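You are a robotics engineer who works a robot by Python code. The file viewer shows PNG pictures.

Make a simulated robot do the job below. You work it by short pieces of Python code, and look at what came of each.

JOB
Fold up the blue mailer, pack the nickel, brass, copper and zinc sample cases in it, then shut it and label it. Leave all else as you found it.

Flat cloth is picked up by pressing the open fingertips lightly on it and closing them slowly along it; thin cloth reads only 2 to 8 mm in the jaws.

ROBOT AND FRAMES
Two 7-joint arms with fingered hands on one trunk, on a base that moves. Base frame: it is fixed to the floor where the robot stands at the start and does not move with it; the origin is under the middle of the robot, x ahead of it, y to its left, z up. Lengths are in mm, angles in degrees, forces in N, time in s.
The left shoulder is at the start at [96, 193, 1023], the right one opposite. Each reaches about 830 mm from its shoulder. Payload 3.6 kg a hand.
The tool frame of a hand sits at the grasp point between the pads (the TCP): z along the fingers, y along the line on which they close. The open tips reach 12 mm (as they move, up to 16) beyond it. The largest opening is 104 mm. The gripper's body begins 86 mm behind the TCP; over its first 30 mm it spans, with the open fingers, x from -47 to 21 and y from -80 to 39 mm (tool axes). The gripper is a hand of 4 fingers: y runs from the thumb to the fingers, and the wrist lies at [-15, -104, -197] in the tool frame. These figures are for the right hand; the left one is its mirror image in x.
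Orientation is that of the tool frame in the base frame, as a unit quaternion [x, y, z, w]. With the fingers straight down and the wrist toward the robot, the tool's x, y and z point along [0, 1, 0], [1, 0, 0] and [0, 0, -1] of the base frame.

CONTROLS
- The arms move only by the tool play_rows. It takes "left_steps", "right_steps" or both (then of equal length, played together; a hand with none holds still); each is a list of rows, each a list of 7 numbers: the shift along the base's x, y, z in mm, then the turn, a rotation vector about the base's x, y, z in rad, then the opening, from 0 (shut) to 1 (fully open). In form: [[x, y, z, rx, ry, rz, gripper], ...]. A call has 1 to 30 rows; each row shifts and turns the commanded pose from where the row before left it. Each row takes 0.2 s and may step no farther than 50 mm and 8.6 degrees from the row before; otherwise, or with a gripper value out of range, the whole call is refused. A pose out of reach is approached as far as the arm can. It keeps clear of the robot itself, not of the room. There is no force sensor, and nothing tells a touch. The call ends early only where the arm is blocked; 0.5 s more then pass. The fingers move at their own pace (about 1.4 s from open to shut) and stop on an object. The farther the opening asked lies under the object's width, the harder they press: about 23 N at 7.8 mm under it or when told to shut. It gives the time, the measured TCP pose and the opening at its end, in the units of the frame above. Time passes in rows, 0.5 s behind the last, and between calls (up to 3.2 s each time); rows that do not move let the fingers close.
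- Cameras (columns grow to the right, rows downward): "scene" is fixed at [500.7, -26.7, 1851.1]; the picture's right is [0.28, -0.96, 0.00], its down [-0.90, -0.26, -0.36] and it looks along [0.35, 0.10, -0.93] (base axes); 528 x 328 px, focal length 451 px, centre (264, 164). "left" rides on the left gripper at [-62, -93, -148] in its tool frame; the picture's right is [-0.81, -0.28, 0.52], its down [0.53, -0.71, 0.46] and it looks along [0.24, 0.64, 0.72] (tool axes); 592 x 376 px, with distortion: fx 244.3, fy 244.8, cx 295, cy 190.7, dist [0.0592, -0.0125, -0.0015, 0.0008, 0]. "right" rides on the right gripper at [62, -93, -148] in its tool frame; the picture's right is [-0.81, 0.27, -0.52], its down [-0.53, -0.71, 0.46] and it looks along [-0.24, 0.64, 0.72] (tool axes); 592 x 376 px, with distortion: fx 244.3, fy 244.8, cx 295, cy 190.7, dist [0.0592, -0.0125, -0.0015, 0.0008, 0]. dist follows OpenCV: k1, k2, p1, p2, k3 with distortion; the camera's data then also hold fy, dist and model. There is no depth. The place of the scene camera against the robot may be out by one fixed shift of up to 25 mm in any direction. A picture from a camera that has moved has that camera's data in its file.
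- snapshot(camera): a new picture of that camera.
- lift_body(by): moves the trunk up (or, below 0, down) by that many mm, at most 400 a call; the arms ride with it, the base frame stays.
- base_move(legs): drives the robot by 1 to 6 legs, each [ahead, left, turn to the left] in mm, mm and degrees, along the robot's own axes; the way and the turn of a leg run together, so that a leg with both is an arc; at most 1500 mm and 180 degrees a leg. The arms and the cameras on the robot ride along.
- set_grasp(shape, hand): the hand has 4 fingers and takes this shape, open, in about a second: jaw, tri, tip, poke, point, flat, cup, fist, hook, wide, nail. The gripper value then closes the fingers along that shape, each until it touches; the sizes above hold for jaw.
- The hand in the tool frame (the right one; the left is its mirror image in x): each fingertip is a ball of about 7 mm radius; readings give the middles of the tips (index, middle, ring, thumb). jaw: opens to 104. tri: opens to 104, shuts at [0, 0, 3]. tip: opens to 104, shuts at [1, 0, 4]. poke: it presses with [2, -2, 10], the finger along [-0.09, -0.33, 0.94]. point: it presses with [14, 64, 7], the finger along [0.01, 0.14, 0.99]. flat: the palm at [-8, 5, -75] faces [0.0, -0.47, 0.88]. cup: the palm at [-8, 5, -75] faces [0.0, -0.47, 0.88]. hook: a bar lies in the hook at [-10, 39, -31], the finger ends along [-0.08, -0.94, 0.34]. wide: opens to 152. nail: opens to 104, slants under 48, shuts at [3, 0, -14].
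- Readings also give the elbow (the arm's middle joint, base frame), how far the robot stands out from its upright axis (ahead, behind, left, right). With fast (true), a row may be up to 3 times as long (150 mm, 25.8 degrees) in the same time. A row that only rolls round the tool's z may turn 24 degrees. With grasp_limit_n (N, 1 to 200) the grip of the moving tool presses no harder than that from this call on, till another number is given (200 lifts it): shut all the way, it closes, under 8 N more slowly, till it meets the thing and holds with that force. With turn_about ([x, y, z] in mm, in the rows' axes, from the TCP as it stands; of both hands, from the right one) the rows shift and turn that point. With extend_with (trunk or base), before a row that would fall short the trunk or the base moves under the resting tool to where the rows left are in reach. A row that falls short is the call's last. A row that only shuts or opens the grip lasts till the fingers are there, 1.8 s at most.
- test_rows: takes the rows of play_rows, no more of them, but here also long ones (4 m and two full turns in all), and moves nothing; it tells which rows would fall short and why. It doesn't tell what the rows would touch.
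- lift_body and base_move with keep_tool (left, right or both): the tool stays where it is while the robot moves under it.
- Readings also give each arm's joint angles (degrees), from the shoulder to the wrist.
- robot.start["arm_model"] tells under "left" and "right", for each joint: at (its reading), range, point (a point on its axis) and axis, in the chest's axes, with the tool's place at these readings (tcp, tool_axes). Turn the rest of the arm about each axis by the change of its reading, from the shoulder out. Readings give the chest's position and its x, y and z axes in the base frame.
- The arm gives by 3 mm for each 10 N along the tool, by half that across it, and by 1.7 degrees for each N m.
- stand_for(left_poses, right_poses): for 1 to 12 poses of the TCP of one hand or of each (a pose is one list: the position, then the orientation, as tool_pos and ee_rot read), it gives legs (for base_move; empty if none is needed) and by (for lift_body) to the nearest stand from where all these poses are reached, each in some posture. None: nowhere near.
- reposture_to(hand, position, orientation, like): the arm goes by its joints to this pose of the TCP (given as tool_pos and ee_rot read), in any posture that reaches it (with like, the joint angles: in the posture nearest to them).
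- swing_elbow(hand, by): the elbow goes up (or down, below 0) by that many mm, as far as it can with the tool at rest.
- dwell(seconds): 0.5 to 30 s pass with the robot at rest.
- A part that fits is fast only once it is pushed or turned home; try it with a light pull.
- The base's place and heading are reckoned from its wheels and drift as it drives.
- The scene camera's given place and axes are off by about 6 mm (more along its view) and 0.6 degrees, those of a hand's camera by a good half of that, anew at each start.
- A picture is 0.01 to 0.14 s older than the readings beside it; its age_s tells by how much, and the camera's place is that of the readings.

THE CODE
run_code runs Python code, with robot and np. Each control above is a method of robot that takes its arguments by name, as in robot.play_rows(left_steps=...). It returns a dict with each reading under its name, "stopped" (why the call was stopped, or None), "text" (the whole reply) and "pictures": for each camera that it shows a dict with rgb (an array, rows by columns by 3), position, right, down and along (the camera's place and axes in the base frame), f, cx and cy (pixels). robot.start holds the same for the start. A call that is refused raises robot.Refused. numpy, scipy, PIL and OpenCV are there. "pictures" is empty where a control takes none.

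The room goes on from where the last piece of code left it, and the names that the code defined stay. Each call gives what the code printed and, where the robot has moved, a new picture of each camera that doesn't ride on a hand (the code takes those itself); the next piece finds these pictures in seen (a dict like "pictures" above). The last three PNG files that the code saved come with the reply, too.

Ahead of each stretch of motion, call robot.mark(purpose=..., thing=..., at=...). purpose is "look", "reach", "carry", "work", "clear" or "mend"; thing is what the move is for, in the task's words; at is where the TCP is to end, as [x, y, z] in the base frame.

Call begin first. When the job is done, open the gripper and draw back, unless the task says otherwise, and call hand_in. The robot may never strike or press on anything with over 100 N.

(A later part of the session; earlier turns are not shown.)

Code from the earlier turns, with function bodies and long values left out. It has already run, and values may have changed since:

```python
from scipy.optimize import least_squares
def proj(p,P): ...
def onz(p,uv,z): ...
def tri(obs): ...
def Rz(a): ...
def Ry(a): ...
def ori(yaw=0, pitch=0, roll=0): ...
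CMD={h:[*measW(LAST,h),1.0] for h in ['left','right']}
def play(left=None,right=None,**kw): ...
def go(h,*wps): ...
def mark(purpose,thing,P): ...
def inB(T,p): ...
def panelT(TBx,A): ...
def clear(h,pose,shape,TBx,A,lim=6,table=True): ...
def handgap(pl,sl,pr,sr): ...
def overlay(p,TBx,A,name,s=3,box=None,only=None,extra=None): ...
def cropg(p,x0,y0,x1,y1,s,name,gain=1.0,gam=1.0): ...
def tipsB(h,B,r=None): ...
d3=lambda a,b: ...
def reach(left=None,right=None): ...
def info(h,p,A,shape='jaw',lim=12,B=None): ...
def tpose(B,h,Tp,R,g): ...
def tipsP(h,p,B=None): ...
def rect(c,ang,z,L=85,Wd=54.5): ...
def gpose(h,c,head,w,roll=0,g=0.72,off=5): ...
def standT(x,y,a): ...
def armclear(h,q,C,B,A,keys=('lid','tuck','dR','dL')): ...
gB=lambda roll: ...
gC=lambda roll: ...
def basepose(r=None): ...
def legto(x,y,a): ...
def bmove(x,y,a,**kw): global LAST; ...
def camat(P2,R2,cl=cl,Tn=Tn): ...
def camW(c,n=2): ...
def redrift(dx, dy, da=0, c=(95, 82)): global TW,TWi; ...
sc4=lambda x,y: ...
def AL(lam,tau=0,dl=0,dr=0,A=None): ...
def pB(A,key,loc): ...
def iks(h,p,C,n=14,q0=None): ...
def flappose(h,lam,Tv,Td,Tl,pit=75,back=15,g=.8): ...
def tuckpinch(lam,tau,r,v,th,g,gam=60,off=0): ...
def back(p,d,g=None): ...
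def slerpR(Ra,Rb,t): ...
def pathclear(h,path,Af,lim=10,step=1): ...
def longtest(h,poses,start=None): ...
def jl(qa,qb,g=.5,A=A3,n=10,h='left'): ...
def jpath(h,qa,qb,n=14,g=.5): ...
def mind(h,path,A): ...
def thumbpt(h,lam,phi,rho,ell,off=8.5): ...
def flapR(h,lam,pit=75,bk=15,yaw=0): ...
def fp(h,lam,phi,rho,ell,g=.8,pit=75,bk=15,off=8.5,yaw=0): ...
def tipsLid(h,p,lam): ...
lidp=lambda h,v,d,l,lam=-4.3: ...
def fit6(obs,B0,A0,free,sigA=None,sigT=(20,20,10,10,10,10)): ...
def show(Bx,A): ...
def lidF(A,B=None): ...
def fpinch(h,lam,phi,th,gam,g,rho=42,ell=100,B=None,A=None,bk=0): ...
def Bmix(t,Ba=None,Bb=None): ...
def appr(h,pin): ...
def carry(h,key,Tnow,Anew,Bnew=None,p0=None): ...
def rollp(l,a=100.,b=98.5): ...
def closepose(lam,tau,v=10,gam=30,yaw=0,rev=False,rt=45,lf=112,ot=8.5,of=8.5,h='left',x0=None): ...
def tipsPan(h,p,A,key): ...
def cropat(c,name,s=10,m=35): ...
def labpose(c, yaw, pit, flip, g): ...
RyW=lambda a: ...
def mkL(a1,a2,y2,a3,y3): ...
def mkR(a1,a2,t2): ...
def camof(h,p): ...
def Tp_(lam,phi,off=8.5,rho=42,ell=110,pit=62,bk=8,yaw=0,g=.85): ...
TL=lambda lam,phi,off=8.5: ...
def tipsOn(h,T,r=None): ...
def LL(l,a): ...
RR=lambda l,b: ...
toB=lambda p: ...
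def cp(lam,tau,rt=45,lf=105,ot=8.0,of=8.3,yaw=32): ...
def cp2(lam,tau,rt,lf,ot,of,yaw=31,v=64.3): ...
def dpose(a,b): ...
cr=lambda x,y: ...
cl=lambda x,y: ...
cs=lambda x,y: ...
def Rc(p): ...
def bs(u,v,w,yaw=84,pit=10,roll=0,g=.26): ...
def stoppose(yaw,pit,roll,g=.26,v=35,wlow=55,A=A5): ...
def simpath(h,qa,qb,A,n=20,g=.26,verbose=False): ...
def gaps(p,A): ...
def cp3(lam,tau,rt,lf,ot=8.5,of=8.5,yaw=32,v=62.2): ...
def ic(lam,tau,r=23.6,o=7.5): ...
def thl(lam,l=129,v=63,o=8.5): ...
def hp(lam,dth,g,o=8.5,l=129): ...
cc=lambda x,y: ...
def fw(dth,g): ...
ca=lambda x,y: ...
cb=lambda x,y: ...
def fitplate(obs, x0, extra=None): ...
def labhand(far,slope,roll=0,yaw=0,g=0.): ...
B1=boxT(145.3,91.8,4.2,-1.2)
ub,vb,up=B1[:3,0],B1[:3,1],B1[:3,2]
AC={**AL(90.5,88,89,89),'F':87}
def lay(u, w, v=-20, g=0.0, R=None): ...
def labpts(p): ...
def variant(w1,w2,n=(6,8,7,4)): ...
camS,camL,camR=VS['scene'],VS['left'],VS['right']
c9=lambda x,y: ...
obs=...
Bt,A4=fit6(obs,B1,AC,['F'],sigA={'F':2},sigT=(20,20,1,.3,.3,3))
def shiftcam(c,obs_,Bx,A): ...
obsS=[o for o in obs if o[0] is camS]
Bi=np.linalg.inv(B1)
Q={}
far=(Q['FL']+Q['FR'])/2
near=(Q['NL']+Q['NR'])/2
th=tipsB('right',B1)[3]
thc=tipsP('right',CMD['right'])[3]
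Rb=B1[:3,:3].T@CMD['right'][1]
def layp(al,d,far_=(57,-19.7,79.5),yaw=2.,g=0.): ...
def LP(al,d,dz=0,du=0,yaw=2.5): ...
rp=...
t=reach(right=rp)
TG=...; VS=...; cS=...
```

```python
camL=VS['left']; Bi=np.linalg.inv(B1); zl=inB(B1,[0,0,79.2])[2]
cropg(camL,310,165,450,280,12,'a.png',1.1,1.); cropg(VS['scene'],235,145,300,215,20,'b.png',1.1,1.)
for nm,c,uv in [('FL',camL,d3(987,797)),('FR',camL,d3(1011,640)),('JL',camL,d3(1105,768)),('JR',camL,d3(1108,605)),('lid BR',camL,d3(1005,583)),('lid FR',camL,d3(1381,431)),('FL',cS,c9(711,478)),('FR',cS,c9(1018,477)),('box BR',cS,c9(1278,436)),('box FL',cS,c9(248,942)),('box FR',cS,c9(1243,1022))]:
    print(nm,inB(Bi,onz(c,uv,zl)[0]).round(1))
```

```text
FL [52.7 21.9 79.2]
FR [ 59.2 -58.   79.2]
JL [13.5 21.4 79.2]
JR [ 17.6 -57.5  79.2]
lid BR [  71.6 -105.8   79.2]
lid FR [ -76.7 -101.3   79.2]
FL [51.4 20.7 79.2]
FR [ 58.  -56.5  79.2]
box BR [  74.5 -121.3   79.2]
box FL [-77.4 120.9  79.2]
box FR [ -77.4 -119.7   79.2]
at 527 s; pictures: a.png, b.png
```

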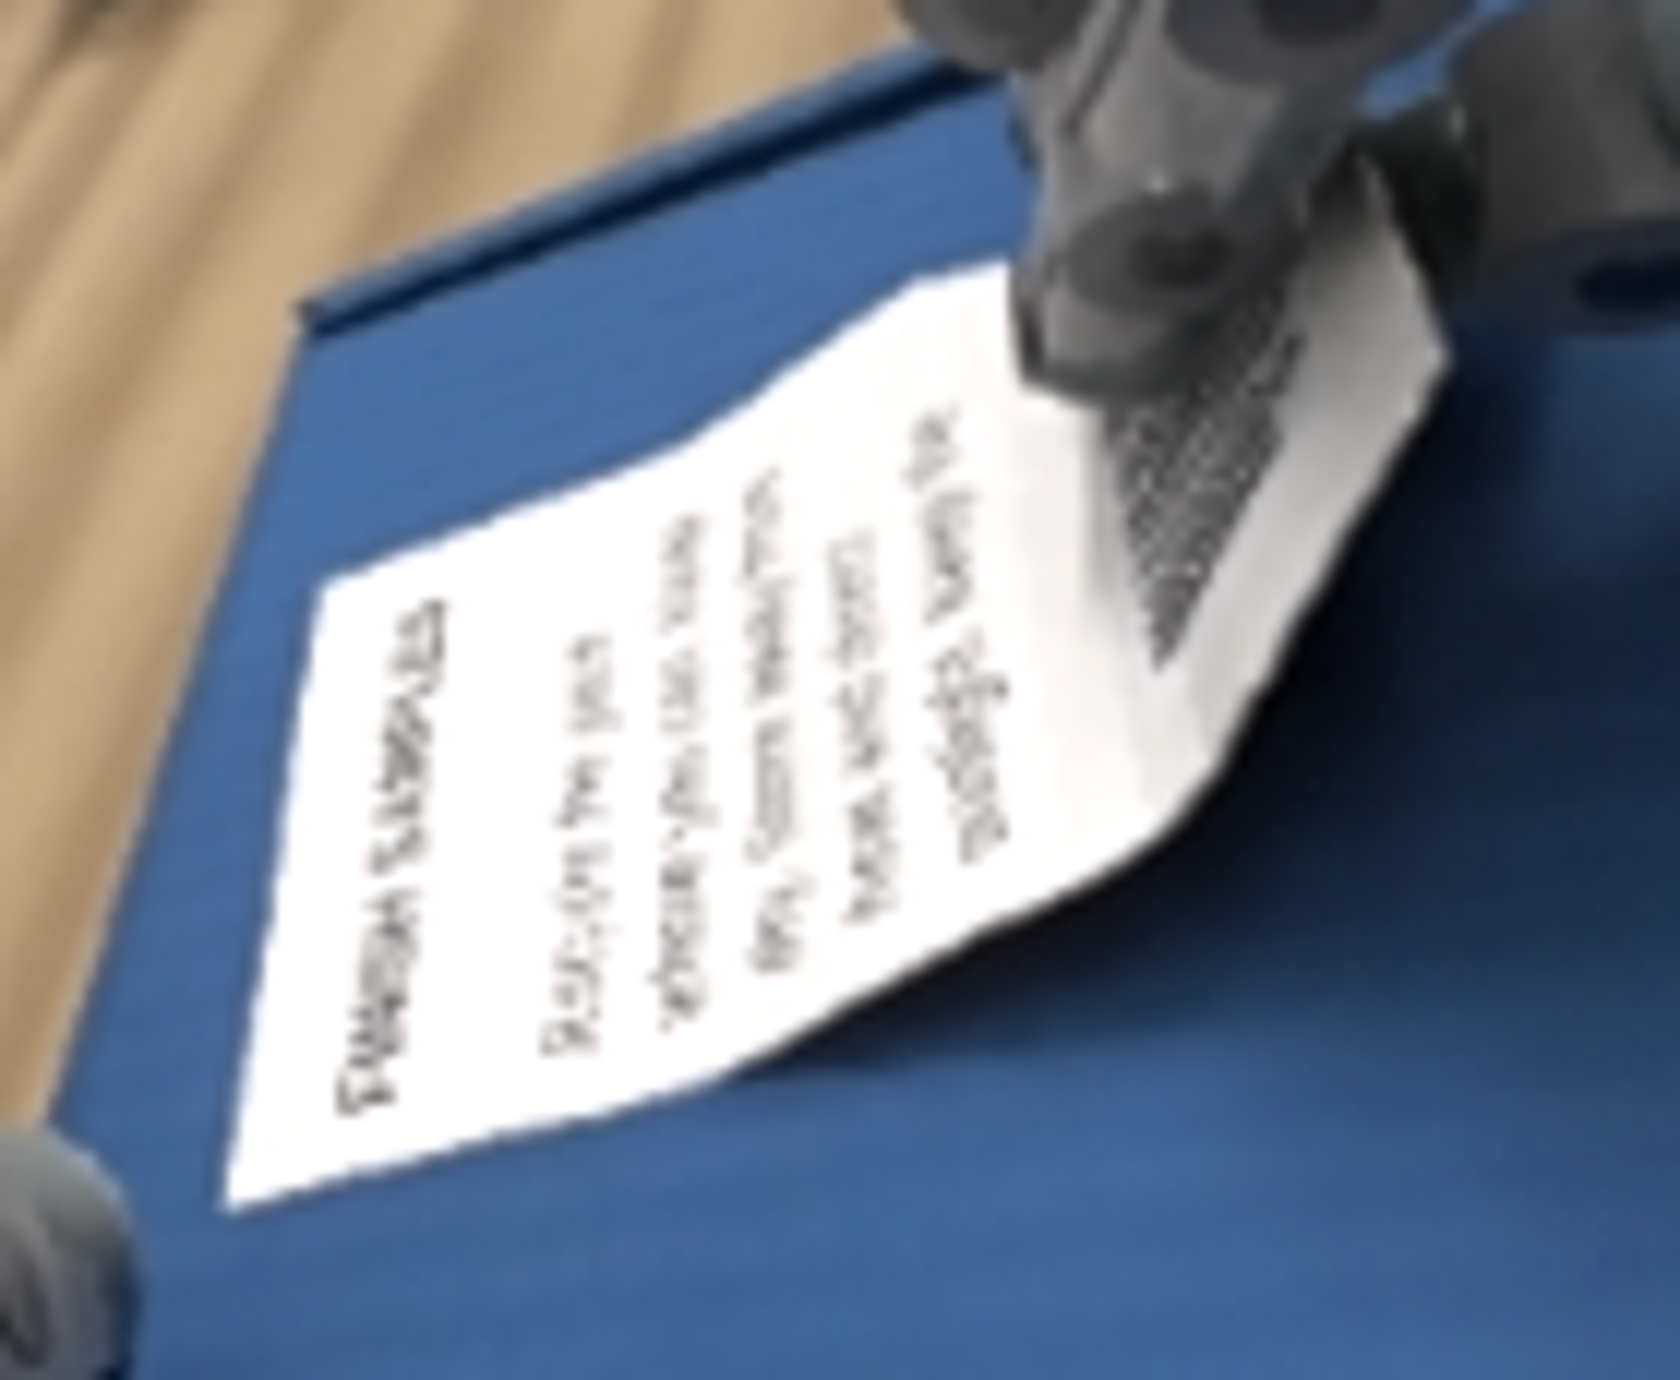

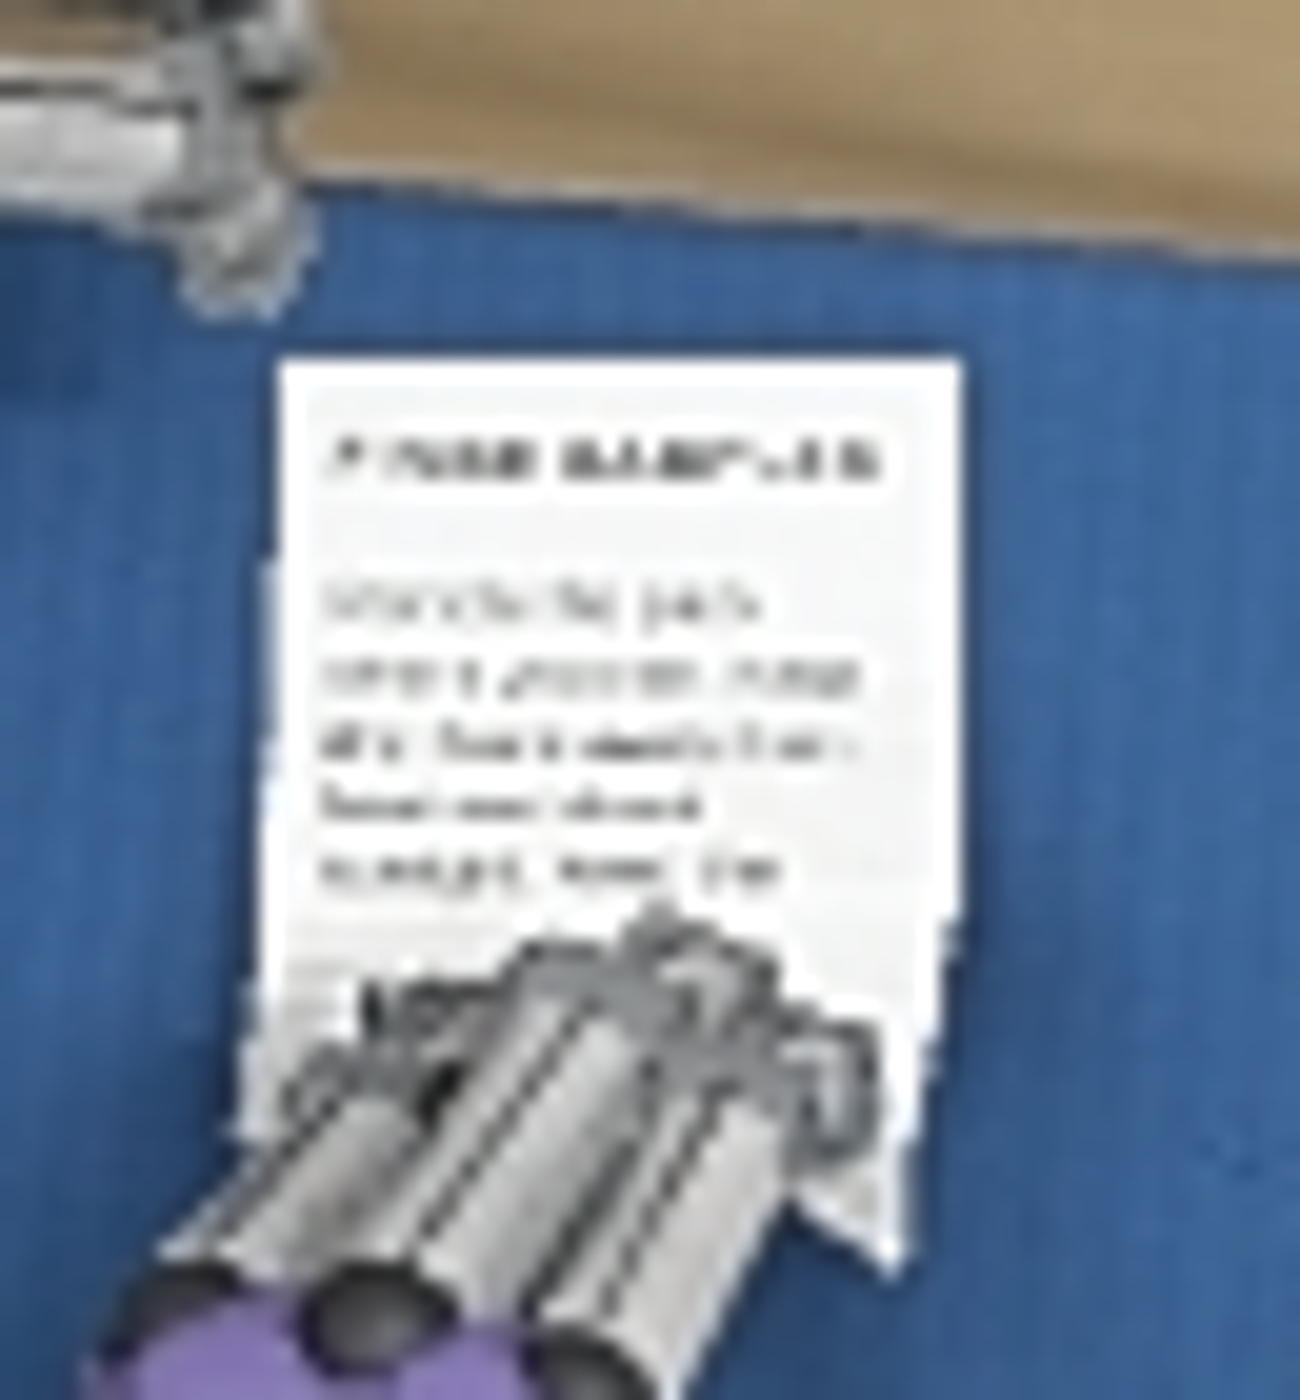

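```python
P0,R0,_=CMD['right']; piv=inB(B1,[55.5,-18,79.2])
def turn(f): Rr=Rz(-4.2*f); return (piv+Rr@(P0-piv)+f*(-1.4*vb+0.8*ub+0.8*up),Rr@R0,0.)
rp=[turn(f) for f in (.08,.25,.5,.75,.92,1.)]+[turn(1.)]*2
LH=tpose(B1,'left',[37,-16,97],ori(-70,30),.3)
lp=go('left',(LH[0]+vb*22+up*11,LH[1],CMD['left'][2],4),(LH[0],LH[1],CMD['left'][2],4))
print(CMD['left'][2],handgap(lp[-1],'jaw',rp[-1],'jaw'),tipsP('left',lp[-1]).round(0).tolist())
t=reach(left=lp,right=rp); print(t)
if t.startswith('every'):
    mark('carry','label (straighten it on the lid)',rp[-1][0])
    r=play(left=lp,right=rp); VS={c:camW(c) for c in ('scene','left','right')}
    cS=dict(VS['scene']); cS['position']=cS['position']+[-2,-3.4,0]
    overlay(cS,B1,AC,'a.png',s=9,box=(170,110,340,270),only=('lid','F'),extra=TG); overlay(VS['left'],B1,AC,'b.png',s=3,only=('lid','F','oL'),extra=TG)
    print(tipsB('left',B1).round(1),tipsB('right',B1).round(1))
```

```text
0.3225 (32.9, 'th1', 'index2') [[45.0, -56.0, 119.0], [61.0, -50.0, 119.0], [76.0, -43.0, 123.0], [37.0, -15.0, 96.0]]
every row is in reach
t 529.1 stopped: None chest [334.1, 1.9, 1194.5]
left W [192.03  61.56 110.42] err [ 1.52 -0.76  1.16] [0.29 0.24 0.11] w 35.1 q [-63.9, 142.8, 62.1, 95.7, 37.9, 7.0, 46.0] 
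   tips [[-5.2, 22.1, 4.3], [10.5, 24.5, 3.6], [27.1, 23.8, -0.1], [-0.3, -24.5, 2.9]]
right W [112.2   74.89 104.32] err [-0.42  0.99 -0.05] [-0.01 -0.02 -0.02] w 0.1 q [24.3, 7.8, -51.0, 112.7, -85.1, -57.9, 60.0] 
   tips [[6.6, 1.9, 4.0], [-12.8, 3.0, 3.0], [-26.5, -1.7, -2.2], [0.6, -6.1, 2.9]]
[[ 46.8 -55.4 118.8]
 [ 62.2 -51.6 120.6]
 [ 76.9 -43.6 123.4]
 [ 37.3 -15.   97. ]] [[-28.6  -9.3 103.3]
 [-32.9 -27.1 110.1]
 [-42.6 -38.8 112.6]
 [-35.1 -15.6  98.9]]
at 529 s; pictures: scene, a.png, b.png
```

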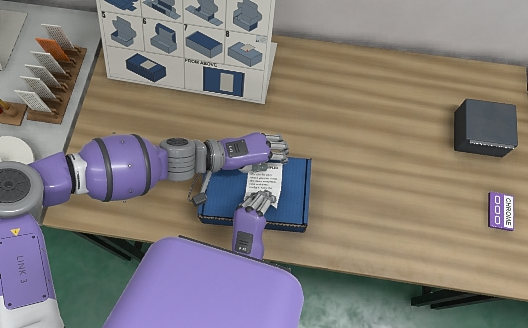

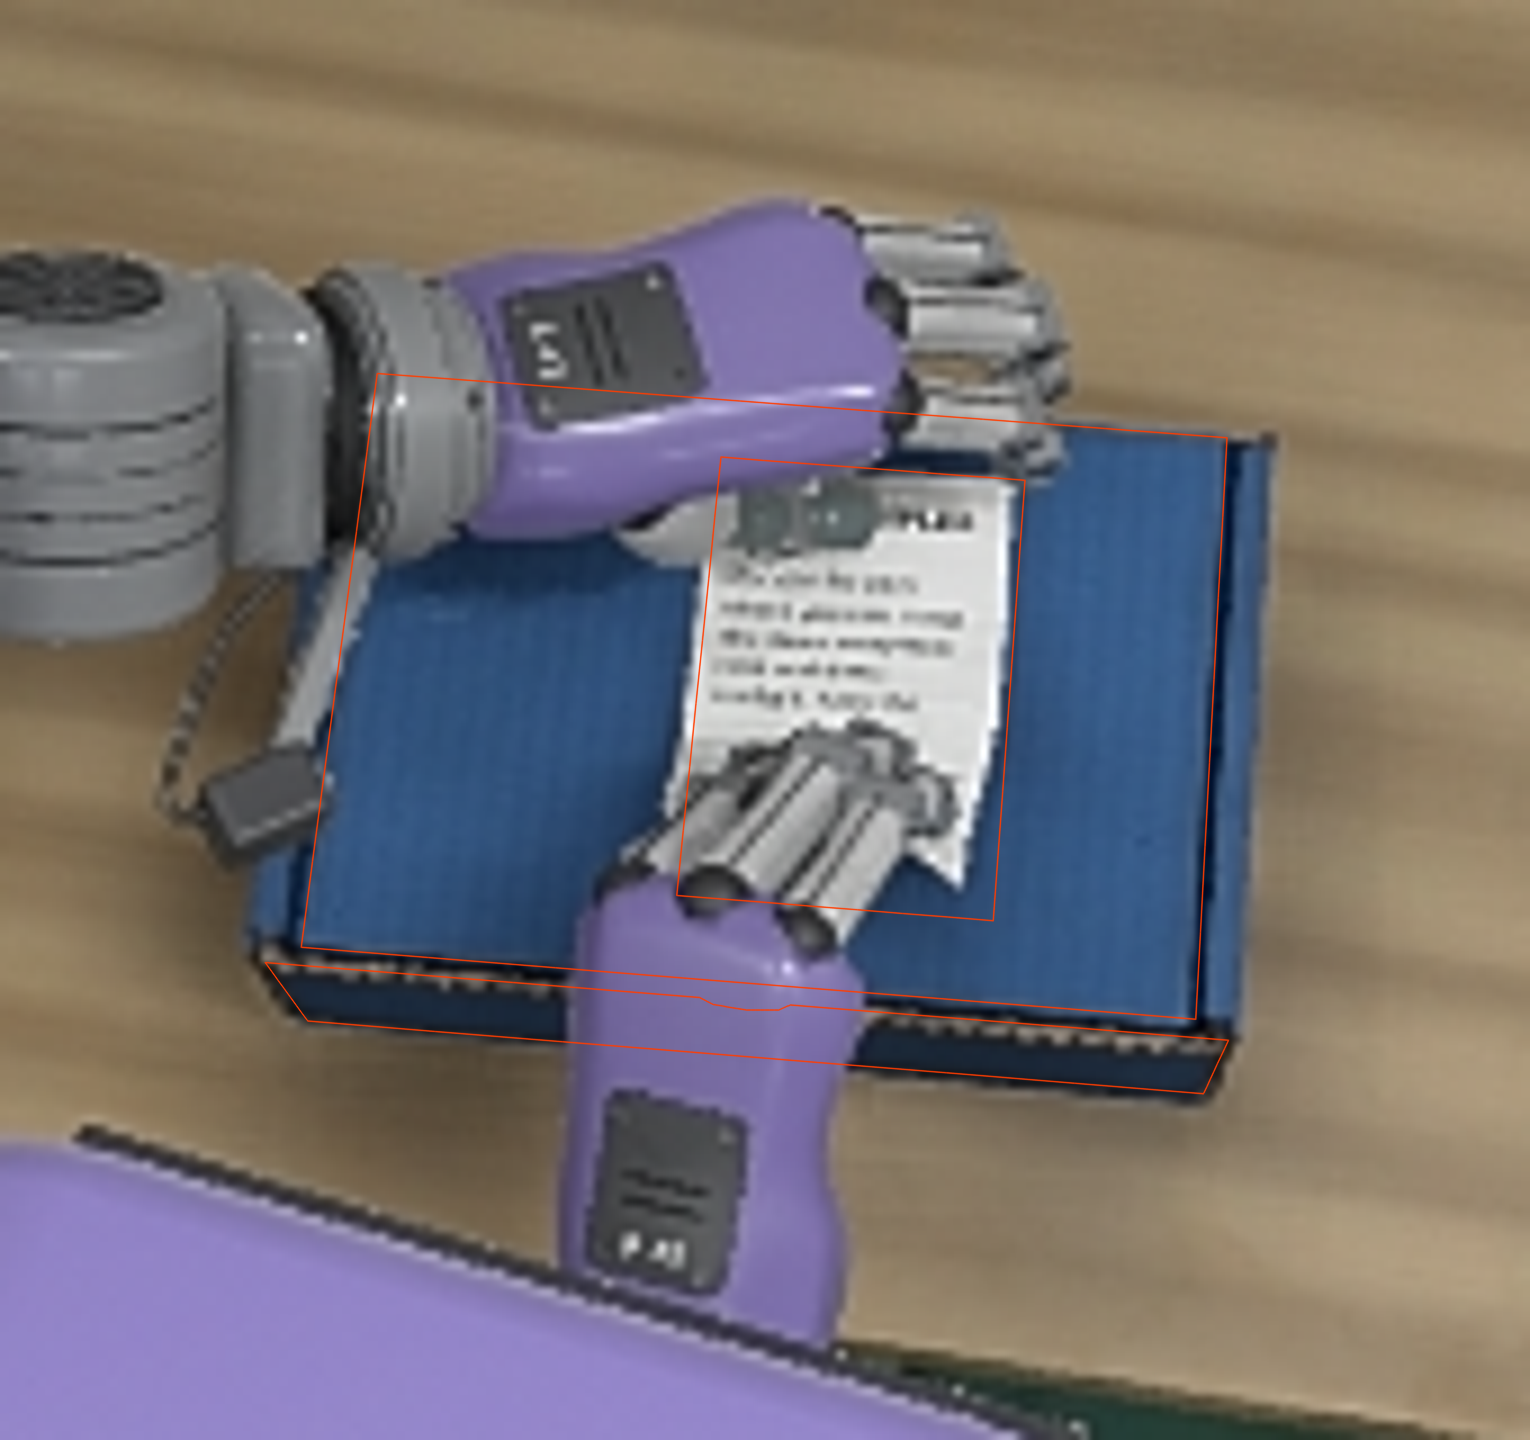

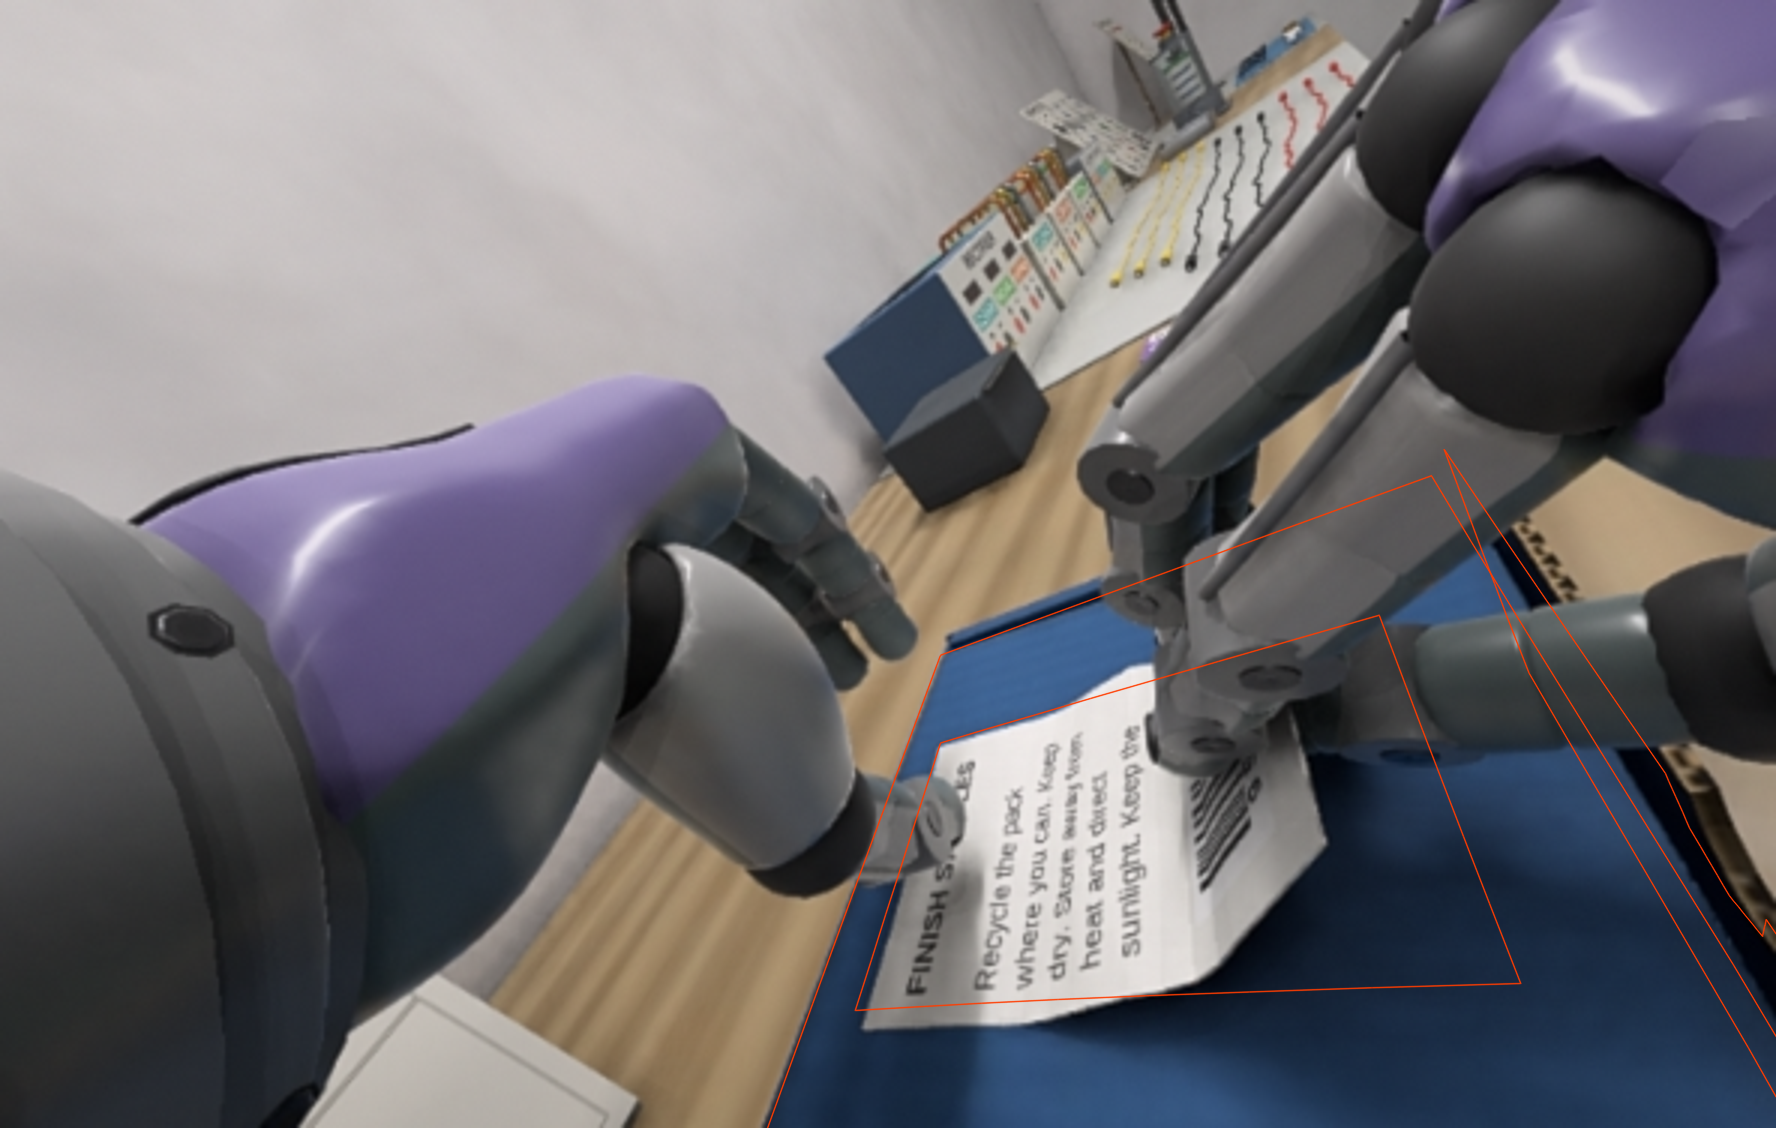

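```python
camL=VS['left']
for nm,c,uv in [('FL',camL,d3(862,1029)),('FR',camL,d3(941,746)),('JL',camL,d3(1010,1025)),('JR',camL,d3(1050,716)),('lid BR',camL,d3(946,652)),('back edge',camL,d3(772,1127)),('FR',cS,c9(1011,484)),('box BR',cS,c9(1276,433)),('box FL',cS,c9(246,940)),('box FR',cS,c9(1241,1020))]:
    print(nm,inB(Bi,onz(c,uv,zl)[0]).round(1))
cropg(camL,270,200,460,360,8,'a.png',1.1,1.)
Rb=B1[:3,:3].T@CMD['right'][1]; T0=tipsP('right',CMD['right'])[3]; print(T0,Rb.round(2))
for du,dw,g in [(0,0,.15),(-10,0,.3),(-25,0,.35),(-35,4,.35)]:
    p=tpose(B1,'right',T0+[du,0,dw],Rb,g); print(du,g,tipsP('right',p).round(0).tolist(),clear('right',p,'jaw',B1,AC,lim=10),handgap(CMD['left'],'jaw',p,'jaw'))
```

```text
FL [53.7 22.6 79.2]
FR [ 56.6 -56.7  79.2]
JL [17.4 22.9 79.2]
JR [ 19.8 -55.9  79.2]
lid BR [  69.  -106.    79.2]
back edge [70.2 40.3 79.2]
FR [ 56.  -54.9  79.2]
box BR [  75.3 -120.8   79.2]
box FL [-76.9 121.4  79.2]
box FR [ -76.9 -119.2   79.2]
[-35.85 -17.43  97.49] [[ 0.21  0.55  0.81]
 [ 0.94  0.12 -0.33]
 [-0.28  0.83 -0.49]]
0 0.15 [[-18.0, -8.0, 120.0], [-21.0, -24.0, 125.0], [-27.0, -38.0, 132.0], [-36.0, -17.0, 97.0]] {'lid': (4.4, 'th2', 'out'), 'tuck': (9.5, 'th2', 'in')} (23.8, 'thball', 'index2')
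-10 0.3 [[-19.0, -7.0, 132.0], [-23.0, -22.0, 137.0], [-29.0, -36.0, 144.0], [-46.0, -17.0, 97.0]] {'F': (9.0, 'th2', 'in'), 'lid': (5.6, 'th2', 'out'), 'tuck': (8.7, 'th2', 'in')} (23.8, 'thball', 'index2')
-25 0.35 [[-32.0, -6.0, 136.0], [-35.0, -22.0, 141.0], [-41.0, -36.0, 148.0], [-61.0, -17.0, 97.0]] {'F': (6.8, 'th2', 'out'), 'lid': (7.2, 'th2', 'out'), 'tuck': (8.2, 'th2', 'out')} (34.6, 'thball', 'index3')
-35 0.35 [[-42.0, -6.0, 140.0], [-45.0, -22.0, 145.0], [-51.0, -36.0, 152.0], [-71.0, -17.0, 101.0]] {} (43.2, 'thball', 'index3')
at 529 s; pictures: a.png
```

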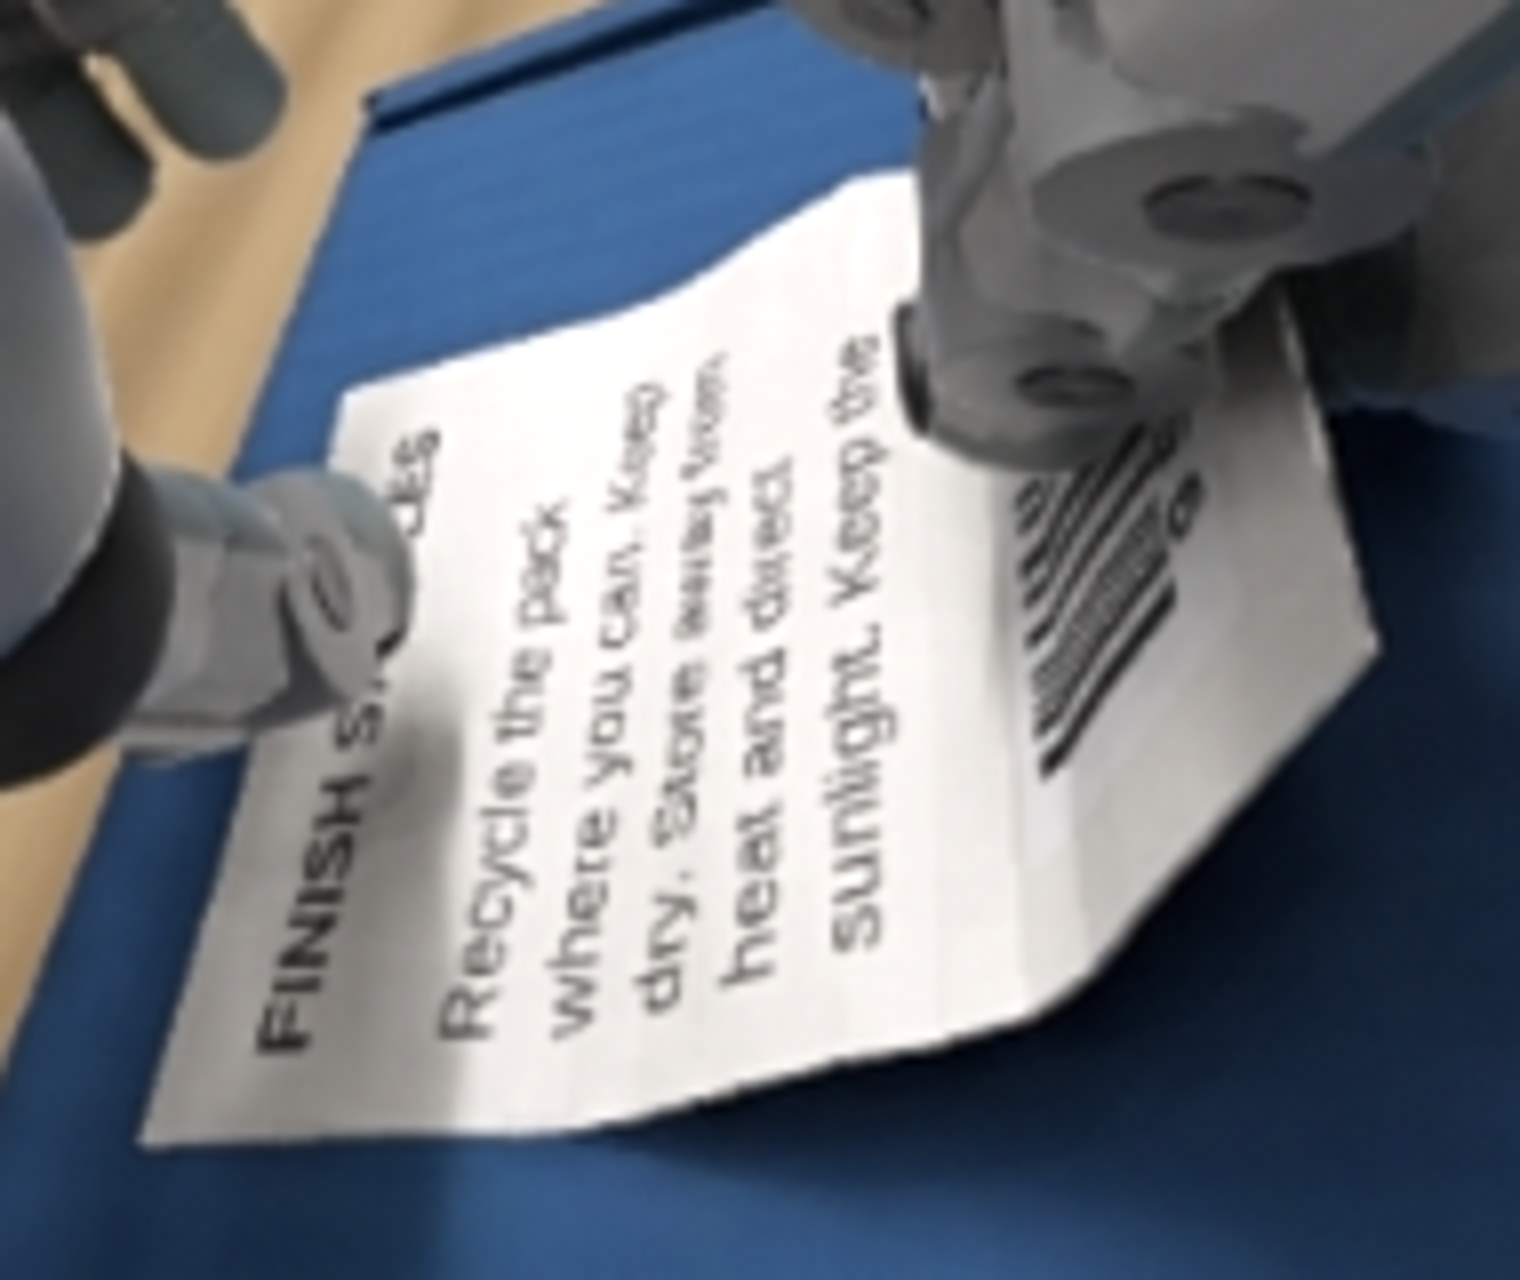

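```python
gL=CMD['left'][2]; LPz=lambda w,u=37,v=-17: tpose(B1,'left',[u,v,w],ori(-70,30),gL)
lp=[LPz(w) for w in (93,89,86,84,82.5,82)]
rp=[tuple(CMD['right'])]*6+[tpose(B1,'right',T0+[du,0,dw],Rb,g) for du,dw,g in [(-1,-.5,.07),(-4,-.5,.14),(-10,0,.2),(-19,1,.25),(-29,3,.25),(-37,7,.25),(-41,12,.25)]]
lp+=[lp[-1]]*7
t=reach(left=lp,right=rp); print(t,min(handgap(a,'jaw',b,'jaw')[0] for a,b in zip(lp,rp)))
if t.startswith('every'):
    mark('work','label (press its far end on, let go of the near end)',lp[-1][0])
    r=play(left=lp,right=rp); VS={c:camW(c) for c in ('scene','left','right')}
    cS=dict(VS['scene']); cS['position']=cS['position']+[-2,-3.4,0]
    overlay(cS,B1,AC,'a.png',s=9,box=(170,110,340,270),only=('lid','F'),extra=TG); overlay(VS['left'],B1,AC,'b.png',s=3,only=('lid','F','oL'),extra=TG); overlay(VS['right'],None,{},'c.png',s=3)
    print(tipsB('left',B1).round(1),tipsB('right',B1).round(1))
```

```text
every row is in reach 25.2
t 532.9 stopped: None chest [333.1, 1.4, 1194.7]
left W [188.99  57.84 100.32] err [-1.97 -2.61  5.53] [-0.14 -0.07  0.05] w 34.5 q [-66.1, 143.5, 63.2, 94.3, 37.7, 7.5, 45.1] 
   tips [[-5.6, 23.6, 3.8], [10.5, 24.5, 3.6], [27.1, 23.8, -0.1], [-0.2, -24.4, 3.4]]
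right W [ 78.81  72.12 125.82] err [ 0.65 -0.74 -0.12] [-0.09 -0.09 -0.05] w 27.0 q [20.7, 8.9, -53.7, 120.0, -85.9, -60.2, 55.2] 
   tips [[5.8, 20.5, 4.4], [-11.1, 19.6, 3.9], [-27.6, 21.1, 0.2], [-0.2, -22.5, 3.6]]
[[ 43.5 -60.  110.1]
 [ 58.8 -55.1 110.7]
 [ 73.6 -47.1 113.6]
 [ 34.3 -18.9  86.3]] [[-51.8  -8.2 140.3]
 [-56.3 -24.  144.5]
 [-62.  -38.1 152.1]
 [-77.1 -18.9 106.7]]
at 533 s; pictures: scene, a.png, b.png, c.png
```

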